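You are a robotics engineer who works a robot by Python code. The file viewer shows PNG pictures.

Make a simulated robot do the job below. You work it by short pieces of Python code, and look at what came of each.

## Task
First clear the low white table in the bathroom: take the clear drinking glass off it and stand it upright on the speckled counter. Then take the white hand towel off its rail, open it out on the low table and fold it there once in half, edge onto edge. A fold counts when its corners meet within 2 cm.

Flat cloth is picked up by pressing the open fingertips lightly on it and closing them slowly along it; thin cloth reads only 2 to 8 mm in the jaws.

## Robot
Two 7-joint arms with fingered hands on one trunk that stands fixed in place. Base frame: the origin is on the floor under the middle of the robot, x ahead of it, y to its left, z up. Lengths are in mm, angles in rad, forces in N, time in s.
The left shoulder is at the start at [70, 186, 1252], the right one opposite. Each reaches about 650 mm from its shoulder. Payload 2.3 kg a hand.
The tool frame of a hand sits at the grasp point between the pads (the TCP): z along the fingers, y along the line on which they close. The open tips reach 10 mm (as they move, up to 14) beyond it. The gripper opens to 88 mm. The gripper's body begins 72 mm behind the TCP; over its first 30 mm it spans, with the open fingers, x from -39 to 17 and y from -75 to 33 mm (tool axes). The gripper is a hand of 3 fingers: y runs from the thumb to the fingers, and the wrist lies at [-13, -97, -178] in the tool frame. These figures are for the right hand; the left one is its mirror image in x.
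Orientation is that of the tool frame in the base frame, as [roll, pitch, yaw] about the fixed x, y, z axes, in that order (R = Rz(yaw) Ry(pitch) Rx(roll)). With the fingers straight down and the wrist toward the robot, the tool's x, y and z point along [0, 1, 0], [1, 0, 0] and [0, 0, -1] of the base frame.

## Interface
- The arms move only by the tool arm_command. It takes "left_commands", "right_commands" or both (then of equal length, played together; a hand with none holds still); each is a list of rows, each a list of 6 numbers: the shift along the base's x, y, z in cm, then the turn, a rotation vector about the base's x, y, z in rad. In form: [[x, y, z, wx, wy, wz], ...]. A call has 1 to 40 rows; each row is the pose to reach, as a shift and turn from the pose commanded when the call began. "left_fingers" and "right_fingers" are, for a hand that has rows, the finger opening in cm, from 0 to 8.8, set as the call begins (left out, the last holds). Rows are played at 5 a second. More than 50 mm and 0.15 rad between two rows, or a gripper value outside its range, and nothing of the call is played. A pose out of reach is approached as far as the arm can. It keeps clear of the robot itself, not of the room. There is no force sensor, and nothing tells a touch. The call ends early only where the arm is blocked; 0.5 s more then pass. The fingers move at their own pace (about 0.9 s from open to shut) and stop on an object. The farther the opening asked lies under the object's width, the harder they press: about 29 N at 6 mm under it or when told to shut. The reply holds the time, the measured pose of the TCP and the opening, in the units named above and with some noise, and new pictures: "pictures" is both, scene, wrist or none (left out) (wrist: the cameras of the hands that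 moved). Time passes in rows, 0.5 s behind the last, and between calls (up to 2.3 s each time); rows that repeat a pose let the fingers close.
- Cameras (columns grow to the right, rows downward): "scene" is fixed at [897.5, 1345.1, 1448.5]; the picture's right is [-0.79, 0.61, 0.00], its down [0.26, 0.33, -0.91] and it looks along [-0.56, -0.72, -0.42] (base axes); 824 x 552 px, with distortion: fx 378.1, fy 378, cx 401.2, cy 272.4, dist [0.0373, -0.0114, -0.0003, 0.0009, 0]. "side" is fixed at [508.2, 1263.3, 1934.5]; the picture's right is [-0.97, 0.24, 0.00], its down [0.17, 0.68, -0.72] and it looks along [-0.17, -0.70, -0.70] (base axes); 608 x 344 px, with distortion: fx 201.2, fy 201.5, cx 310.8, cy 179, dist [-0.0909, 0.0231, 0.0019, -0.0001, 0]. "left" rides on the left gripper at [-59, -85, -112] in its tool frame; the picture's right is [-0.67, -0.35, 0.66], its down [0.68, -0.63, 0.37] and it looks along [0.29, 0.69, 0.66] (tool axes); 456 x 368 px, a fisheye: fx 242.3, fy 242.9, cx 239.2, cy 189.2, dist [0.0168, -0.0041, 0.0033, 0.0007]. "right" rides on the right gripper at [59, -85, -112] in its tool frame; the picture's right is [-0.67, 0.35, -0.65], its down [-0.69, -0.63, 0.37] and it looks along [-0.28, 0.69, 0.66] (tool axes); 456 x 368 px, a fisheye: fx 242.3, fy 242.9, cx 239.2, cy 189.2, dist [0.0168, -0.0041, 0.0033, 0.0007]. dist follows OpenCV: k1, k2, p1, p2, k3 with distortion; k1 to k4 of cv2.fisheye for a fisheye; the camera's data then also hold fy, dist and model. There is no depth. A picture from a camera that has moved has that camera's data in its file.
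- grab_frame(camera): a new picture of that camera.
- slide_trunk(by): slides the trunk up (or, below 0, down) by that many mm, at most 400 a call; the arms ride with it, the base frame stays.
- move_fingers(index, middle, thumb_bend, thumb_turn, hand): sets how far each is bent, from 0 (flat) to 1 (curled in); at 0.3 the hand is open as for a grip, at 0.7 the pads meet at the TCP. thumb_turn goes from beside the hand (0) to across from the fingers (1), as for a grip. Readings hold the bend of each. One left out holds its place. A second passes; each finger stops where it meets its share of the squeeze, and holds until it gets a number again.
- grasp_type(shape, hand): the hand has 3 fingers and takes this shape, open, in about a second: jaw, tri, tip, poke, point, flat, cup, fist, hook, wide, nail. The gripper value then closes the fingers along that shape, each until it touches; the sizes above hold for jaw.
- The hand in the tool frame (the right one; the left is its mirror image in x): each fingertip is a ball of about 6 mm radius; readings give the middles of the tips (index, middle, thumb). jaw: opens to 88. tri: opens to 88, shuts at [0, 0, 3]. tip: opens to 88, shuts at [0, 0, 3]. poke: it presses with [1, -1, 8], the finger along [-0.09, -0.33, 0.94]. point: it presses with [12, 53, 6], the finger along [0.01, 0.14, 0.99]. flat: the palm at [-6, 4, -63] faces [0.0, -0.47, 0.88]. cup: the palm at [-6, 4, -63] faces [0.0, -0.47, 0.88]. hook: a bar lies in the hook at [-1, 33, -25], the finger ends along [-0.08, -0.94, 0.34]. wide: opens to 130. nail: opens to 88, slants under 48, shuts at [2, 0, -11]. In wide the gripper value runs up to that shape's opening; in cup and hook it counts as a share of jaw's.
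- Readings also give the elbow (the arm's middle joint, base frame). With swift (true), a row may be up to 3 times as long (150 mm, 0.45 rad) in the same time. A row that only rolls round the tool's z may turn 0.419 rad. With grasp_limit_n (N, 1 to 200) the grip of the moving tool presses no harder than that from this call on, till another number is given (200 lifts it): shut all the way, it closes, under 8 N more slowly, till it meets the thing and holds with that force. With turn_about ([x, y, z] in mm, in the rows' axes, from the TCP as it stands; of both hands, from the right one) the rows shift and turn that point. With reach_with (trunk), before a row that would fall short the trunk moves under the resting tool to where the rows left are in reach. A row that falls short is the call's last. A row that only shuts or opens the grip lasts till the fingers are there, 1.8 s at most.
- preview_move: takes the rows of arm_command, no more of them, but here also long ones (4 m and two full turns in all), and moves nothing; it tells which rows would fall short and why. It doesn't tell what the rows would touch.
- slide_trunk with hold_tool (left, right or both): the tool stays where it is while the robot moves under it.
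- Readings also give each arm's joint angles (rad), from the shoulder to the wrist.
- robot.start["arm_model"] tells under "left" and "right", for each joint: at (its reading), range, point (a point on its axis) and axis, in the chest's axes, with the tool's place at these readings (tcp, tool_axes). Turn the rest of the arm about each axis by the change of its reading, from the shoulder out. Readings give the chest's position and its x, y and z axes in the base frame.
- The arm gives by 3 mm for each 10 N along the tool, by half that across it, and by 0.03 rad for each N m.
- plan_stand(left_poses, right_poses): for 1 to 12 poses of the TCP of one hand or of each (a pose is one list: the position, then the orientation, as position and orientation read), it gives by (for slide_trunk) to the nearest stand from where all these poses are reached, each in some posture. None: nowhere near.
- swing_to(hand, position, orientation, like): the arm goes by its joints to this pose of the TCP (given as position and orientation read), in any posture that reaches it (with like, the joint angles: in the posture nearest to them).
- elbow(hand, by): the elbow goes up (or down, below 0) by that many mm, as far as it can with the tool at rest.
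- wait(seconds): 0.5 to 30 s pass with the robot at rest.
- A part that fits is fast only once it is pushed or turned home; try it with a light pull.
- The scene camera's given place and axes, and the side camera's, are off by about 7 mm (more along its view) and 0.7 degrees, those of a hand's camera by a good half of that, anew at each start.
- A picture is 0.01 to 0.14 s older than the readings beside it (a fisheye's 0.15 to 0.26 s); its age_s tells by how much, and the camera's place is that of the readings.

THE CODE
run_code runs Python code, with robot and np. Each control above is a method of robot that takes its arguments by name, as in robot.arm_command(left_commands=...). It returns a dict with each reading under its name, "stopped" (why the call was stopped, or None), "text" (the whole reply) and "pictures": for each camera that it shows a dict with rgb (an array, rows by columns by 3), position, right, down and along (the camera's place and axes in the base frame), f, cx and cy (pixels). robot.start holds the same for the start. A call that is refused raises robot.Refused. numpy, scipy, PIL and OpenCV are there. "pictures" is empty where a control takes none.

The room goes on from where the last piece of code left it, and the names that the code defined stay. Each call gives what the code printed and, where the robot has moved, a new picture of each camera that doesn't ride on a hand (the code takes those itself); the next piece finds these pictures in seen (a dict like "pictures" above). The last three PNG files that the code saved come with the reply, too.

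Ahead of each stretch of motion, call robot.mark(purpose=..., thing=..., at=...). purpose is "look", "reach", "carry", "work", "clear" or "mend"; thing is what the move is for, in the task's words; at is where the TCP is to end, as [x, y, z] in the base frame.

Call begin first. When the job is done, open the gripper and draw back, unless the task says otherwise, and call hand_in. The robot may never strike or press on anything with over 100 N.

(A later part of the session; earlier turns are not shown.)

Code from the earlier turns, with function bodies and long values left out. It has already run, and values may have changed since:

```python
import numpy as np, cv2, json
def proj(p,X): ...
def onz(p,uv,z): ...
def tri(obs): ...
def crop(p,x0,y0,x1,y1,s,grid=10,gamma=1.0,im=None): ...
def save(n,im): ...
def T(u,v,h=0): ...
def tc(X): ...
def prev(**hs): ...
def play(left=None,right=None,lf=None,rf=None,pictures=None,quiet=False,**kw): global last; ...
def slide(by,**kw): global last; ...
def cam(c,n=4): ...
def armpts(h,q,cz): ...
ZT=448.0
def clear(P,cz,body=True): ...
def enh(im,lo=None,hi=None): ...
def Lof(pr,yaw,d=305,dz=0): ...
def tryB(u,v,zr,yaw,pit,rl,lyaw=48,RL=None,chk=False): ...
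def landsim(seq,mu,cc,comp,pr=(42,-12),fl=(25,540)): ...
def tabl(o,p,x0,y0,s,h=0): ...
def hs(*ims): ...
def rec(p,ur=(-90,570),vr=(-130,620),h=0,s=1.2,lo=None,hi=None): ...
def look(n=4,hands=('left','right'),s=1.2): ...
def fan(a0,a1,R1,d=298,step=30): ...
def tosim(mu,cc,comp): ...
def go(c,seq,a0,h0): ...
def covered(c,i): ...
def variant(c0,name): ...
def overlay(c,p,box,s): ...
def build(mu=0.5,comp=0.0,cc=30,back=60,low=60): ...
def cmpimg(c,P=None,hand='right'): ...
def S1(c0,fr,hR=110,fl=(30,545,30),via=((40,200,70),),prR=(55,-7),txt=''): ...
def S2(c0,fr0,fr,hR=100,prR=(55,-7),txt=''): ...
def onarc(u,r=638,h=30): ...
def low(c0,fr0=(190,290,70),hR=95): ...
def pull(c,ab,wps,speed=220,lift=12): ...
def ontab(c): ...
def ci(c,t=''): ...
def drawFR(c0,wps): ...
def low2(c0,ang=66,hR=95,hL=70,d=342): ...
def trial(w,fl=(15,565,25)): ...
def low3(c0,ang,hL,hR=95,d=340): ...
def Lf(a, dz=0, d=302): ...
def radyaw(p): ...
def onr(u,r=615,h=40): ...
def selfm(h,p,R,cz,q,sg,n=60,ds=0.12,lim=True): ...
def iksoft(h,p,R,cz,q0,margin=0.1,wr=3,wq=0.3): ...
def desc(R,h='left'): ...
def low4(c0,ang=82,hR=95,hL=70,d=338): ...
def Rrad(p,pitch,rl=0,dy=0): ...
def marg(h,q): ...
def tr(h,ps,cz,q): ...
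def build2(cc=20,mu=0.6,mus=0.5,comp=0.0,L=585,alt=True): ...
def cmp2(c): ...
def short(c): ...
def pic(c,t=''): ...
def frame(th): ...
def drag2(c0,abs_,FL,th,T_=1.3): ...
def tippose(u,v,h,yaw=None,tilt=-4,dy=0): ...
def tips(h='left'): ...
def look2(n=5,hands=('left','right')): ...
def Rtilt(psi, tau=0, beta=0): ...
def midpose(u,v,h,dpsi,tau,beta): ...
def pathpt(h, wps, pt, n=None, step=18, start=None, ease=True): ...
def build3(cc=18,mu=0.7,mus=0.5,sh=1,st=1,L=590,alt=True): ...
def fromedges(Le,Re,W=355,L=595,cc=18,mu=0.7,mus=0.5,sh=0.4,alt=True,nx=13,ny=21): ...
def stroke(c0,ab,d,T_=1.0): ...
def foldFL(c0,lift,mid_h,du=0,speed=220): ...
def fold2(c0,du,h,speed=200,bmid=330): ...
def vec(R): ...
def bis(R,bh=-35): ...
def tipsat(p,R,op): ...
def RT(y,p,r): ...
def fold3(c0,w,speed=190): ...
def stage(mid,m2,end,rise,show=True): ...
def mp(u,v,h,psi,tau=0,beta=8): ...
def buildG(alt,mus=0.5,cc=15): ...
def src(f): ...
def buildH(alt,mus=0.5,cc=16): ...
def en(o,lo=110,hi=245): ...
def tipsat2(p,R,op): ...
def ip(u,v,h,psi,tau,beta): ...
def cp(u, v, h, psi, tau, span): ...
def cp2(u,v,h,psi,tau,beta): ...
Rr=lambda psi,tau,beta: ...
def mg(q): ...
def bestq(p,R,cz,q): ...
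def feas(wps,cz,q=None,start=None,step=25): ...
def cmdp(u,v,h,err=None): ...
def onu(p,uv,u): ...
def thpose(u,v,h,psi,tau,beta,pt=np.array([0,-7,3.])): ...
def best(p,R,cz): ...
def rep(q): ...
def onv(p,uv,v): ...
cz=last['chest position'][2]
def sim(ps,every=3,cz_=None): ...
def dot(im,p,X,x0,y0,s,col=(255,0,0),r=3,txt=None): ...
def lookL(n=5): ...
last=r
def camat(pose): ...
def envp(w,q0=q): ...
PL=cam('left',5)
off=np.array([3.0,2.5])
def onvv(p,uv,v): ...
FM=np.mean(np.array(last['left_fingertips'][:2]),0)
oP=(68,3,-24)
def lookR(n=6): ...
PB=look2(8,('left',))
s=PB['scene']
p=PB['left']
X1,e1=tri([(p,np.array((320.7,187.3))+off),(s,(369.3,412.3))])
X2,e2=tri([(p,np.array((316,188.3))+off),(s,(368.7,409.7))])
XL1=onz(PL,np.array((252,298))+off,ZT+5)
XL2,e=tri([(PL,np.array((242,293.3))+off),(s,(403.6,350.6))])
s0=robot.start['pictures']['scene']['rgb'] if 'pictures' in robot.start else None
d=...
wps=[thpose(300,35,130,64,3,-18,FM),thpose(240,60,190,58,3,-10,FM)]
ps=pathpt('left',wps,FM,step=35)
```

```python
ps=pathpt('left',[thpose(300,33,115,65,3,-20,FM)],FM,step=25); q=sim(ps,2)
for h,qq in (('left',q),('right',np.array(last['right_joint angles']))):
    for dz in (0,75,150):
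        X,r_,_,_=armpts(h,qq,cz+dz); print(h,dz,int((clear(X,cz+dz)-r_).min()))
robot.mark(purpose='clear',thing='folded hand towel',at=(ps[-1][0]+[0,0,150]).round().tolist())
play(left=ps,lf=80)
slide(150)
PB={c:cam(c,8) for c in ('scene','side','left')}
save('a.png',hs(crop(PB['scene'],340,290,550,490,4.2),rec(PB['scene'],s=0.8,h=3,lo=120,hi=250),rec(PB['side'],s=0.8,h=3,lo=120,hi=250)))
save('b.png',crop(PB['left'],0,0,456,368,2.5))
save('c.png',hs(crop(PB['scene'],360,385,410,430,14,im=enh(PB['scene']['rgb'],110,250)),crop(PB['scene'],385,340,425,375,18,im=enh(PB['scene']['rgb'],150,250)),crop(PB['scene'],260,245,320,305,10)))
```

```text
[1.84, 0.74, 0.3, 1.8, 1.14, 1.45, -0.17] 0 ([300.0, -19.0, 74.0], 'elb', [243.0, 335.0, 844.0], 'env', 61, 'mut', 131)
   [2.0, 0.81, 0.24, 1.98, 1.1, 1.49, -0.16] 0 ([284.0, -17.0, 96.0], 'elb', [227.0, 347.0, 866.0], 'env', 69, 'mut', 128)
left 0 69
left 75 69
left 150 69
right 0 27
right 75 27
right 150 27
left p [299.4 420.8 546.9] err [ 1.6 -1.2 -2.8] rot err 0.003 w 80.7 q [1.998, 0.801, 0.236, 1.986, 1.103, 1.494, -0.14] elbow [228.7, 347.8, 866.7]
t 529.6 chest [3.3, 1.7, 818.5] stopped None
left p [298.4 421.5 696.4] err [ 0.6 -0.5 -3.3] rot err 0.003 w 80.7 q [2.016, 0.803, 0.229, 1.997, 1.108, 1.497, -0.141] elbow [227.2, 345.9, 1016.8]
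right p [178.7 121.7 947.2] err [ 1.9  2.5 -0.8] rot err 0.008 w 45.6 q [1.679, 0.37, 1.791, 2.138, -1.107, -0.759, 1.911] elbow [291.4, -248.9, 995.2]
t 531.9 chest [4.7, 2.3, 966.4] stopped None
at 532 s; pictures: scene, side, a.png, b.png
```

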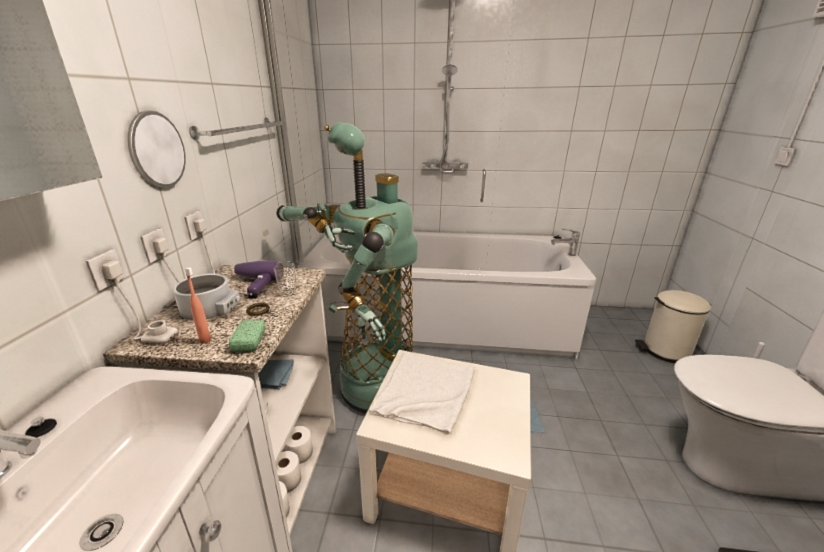

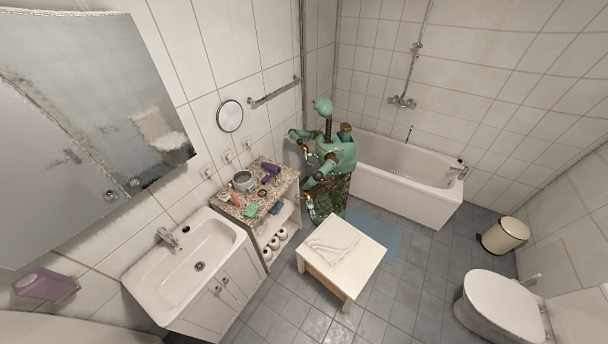

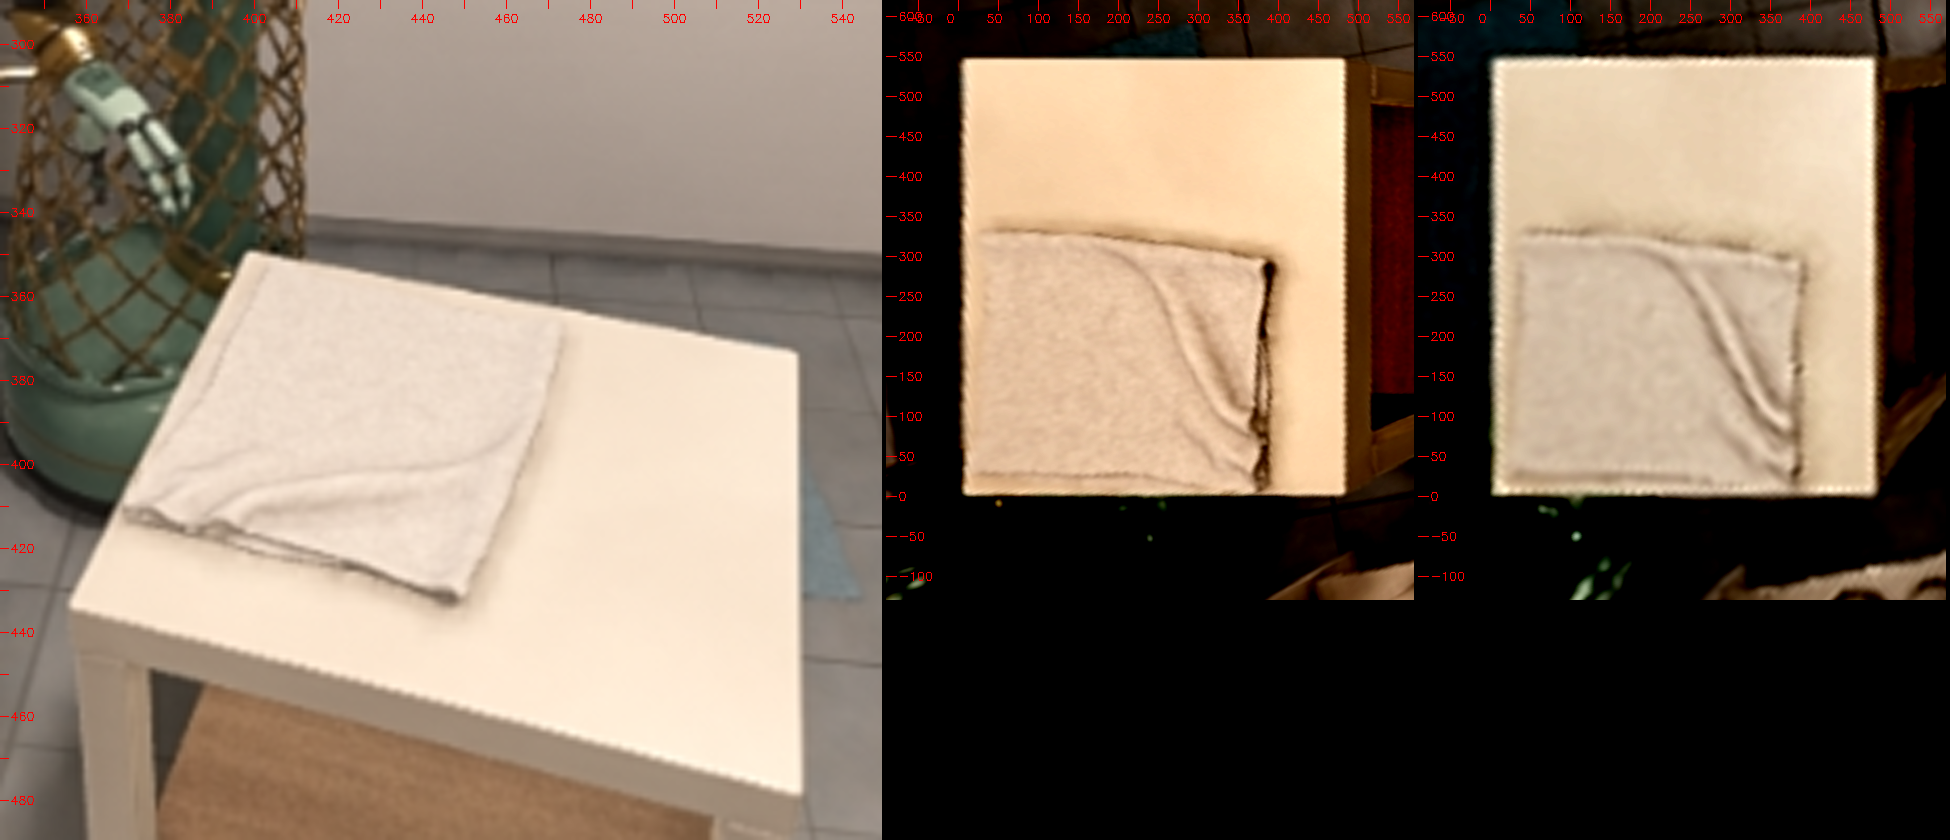

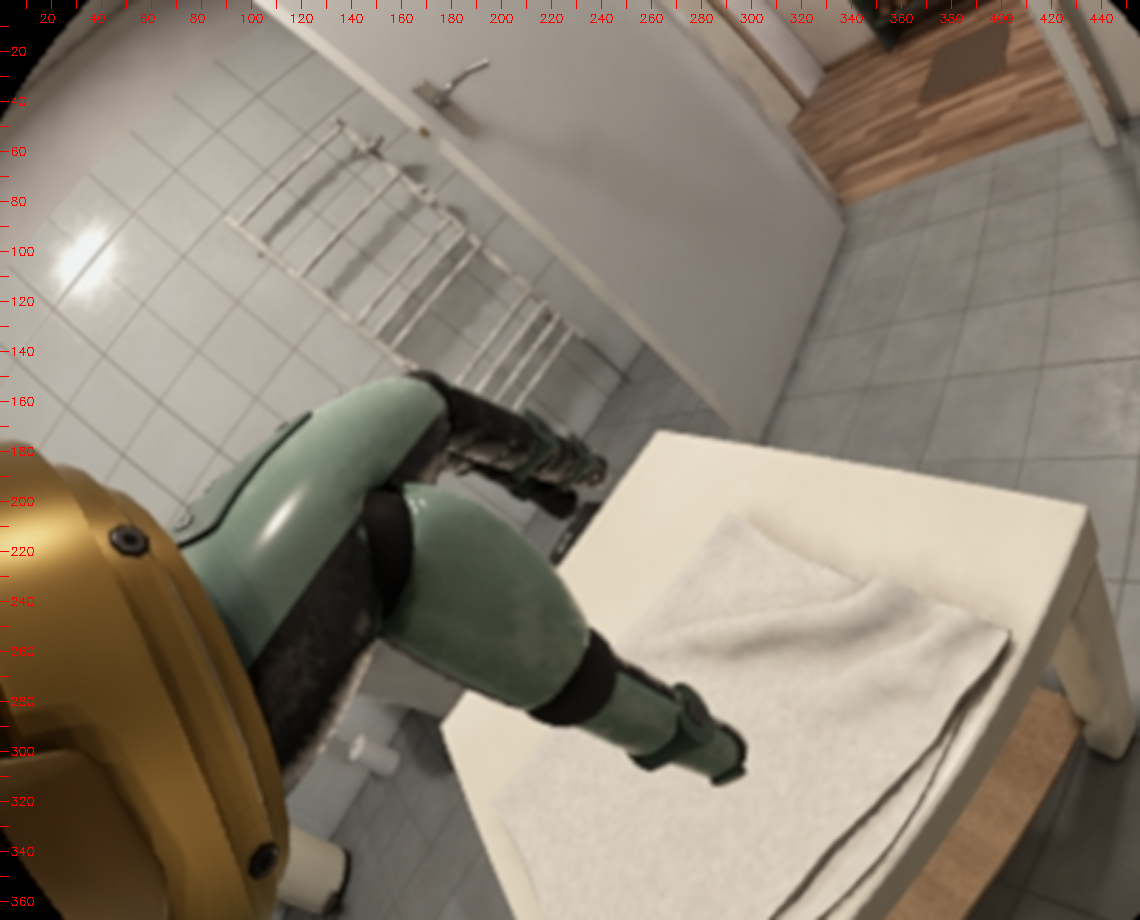

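```python
PRt=cam('right',8); s2=PB['scene']
uv=proj(PRt,T(28,29,10)); print(uv)
x,y=int(uv[0]),int(uv[1])
save('a.png',hs(crop(PRt,0,0,456,368,2),crop(PRt,max(x-30,0),max(y-30,0),x+30,y+30,12)))
save('b.png',hs(crop(s2,360,385,410,430,12,im=enh(s2['rgb'],110,250)),crop(s2,385,340,425,375,15,im=enh(s2['rgb'],150,250)),crop(s2,260,245,320,305,9)))
print('change at left corner since it was measured',np.abs(s2['rgb'][348:365,400:420].astype(float)-s['rgb'][348:365,400:420]).mean().round(2))
```

```text
[285.5 207.2]
change at left corner since it was measured 1.97
at 532 s; pictures: a.png, b.png
```

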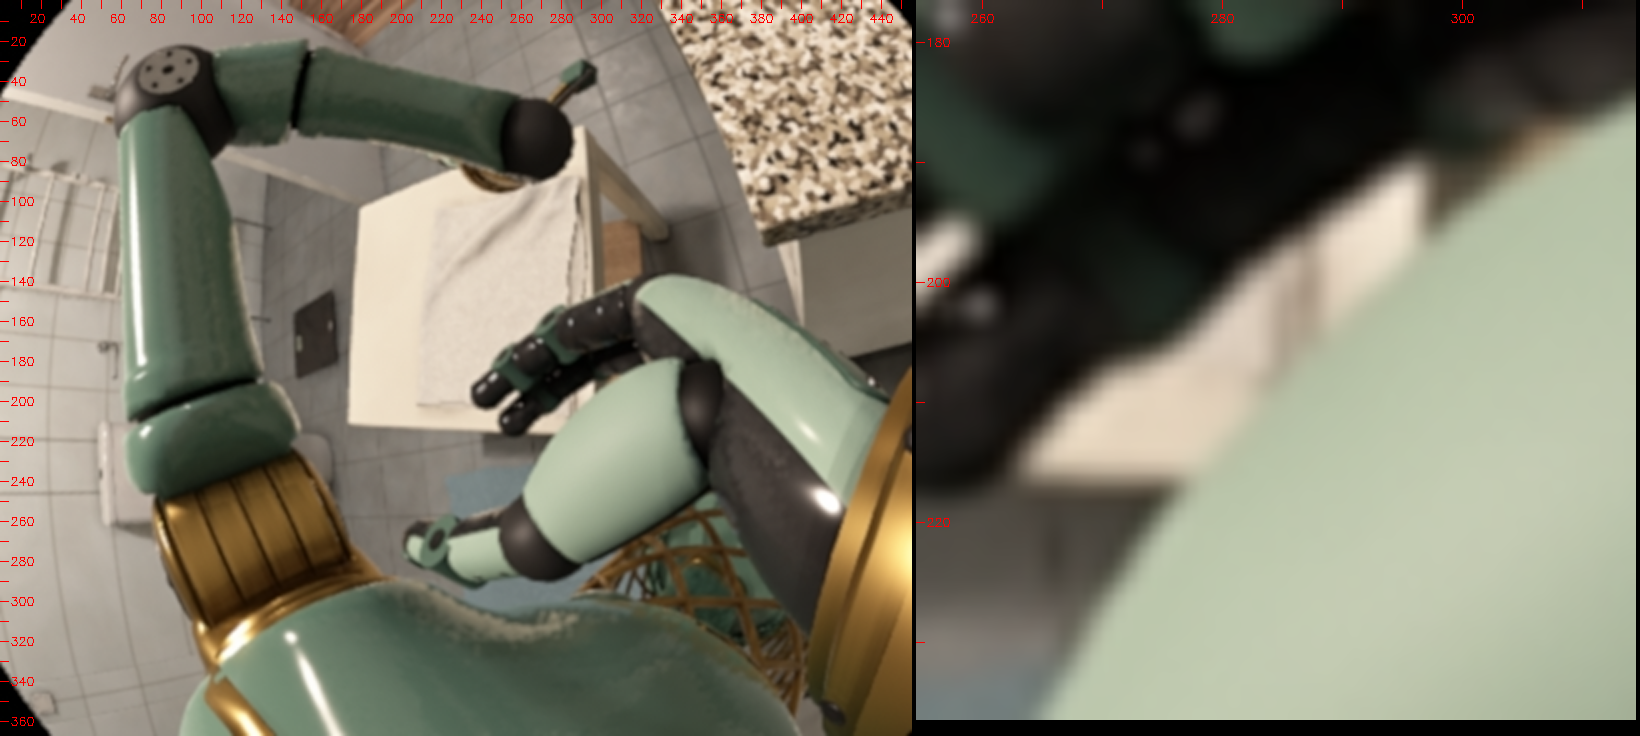

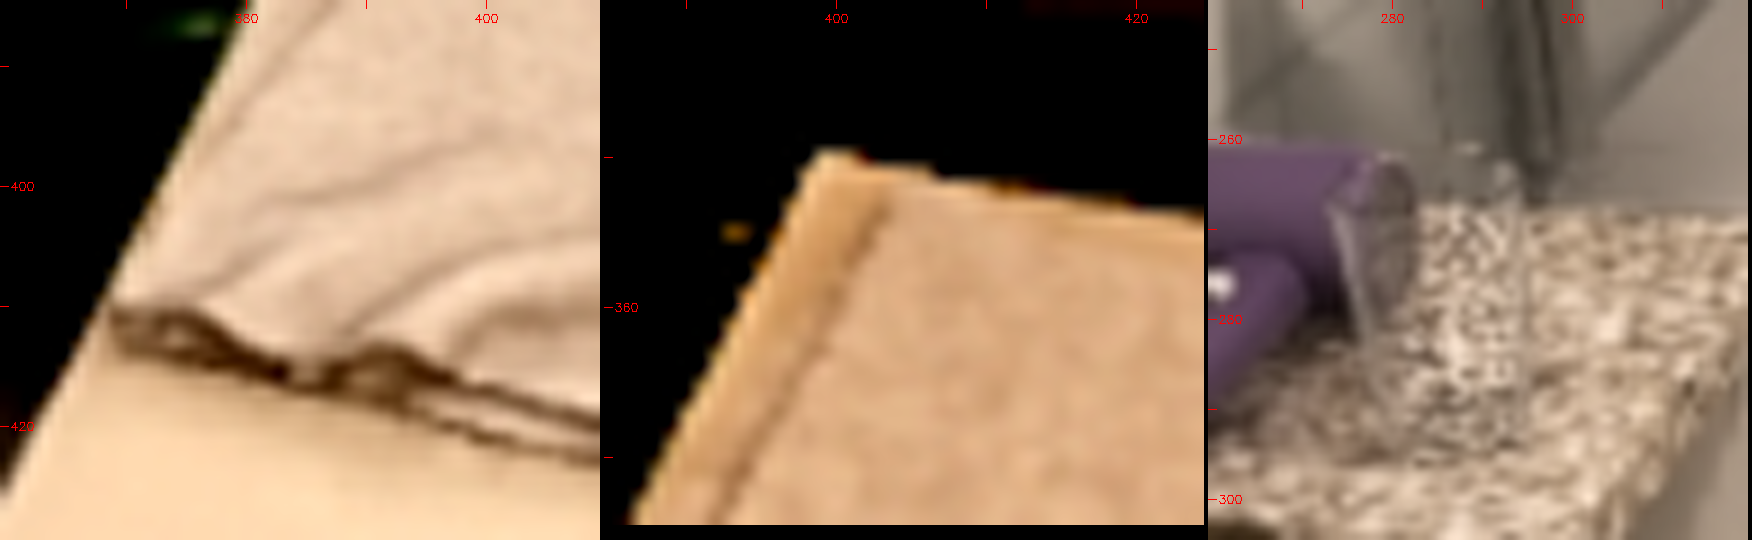

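Request:
hand_in()

```text
Handed in.
```

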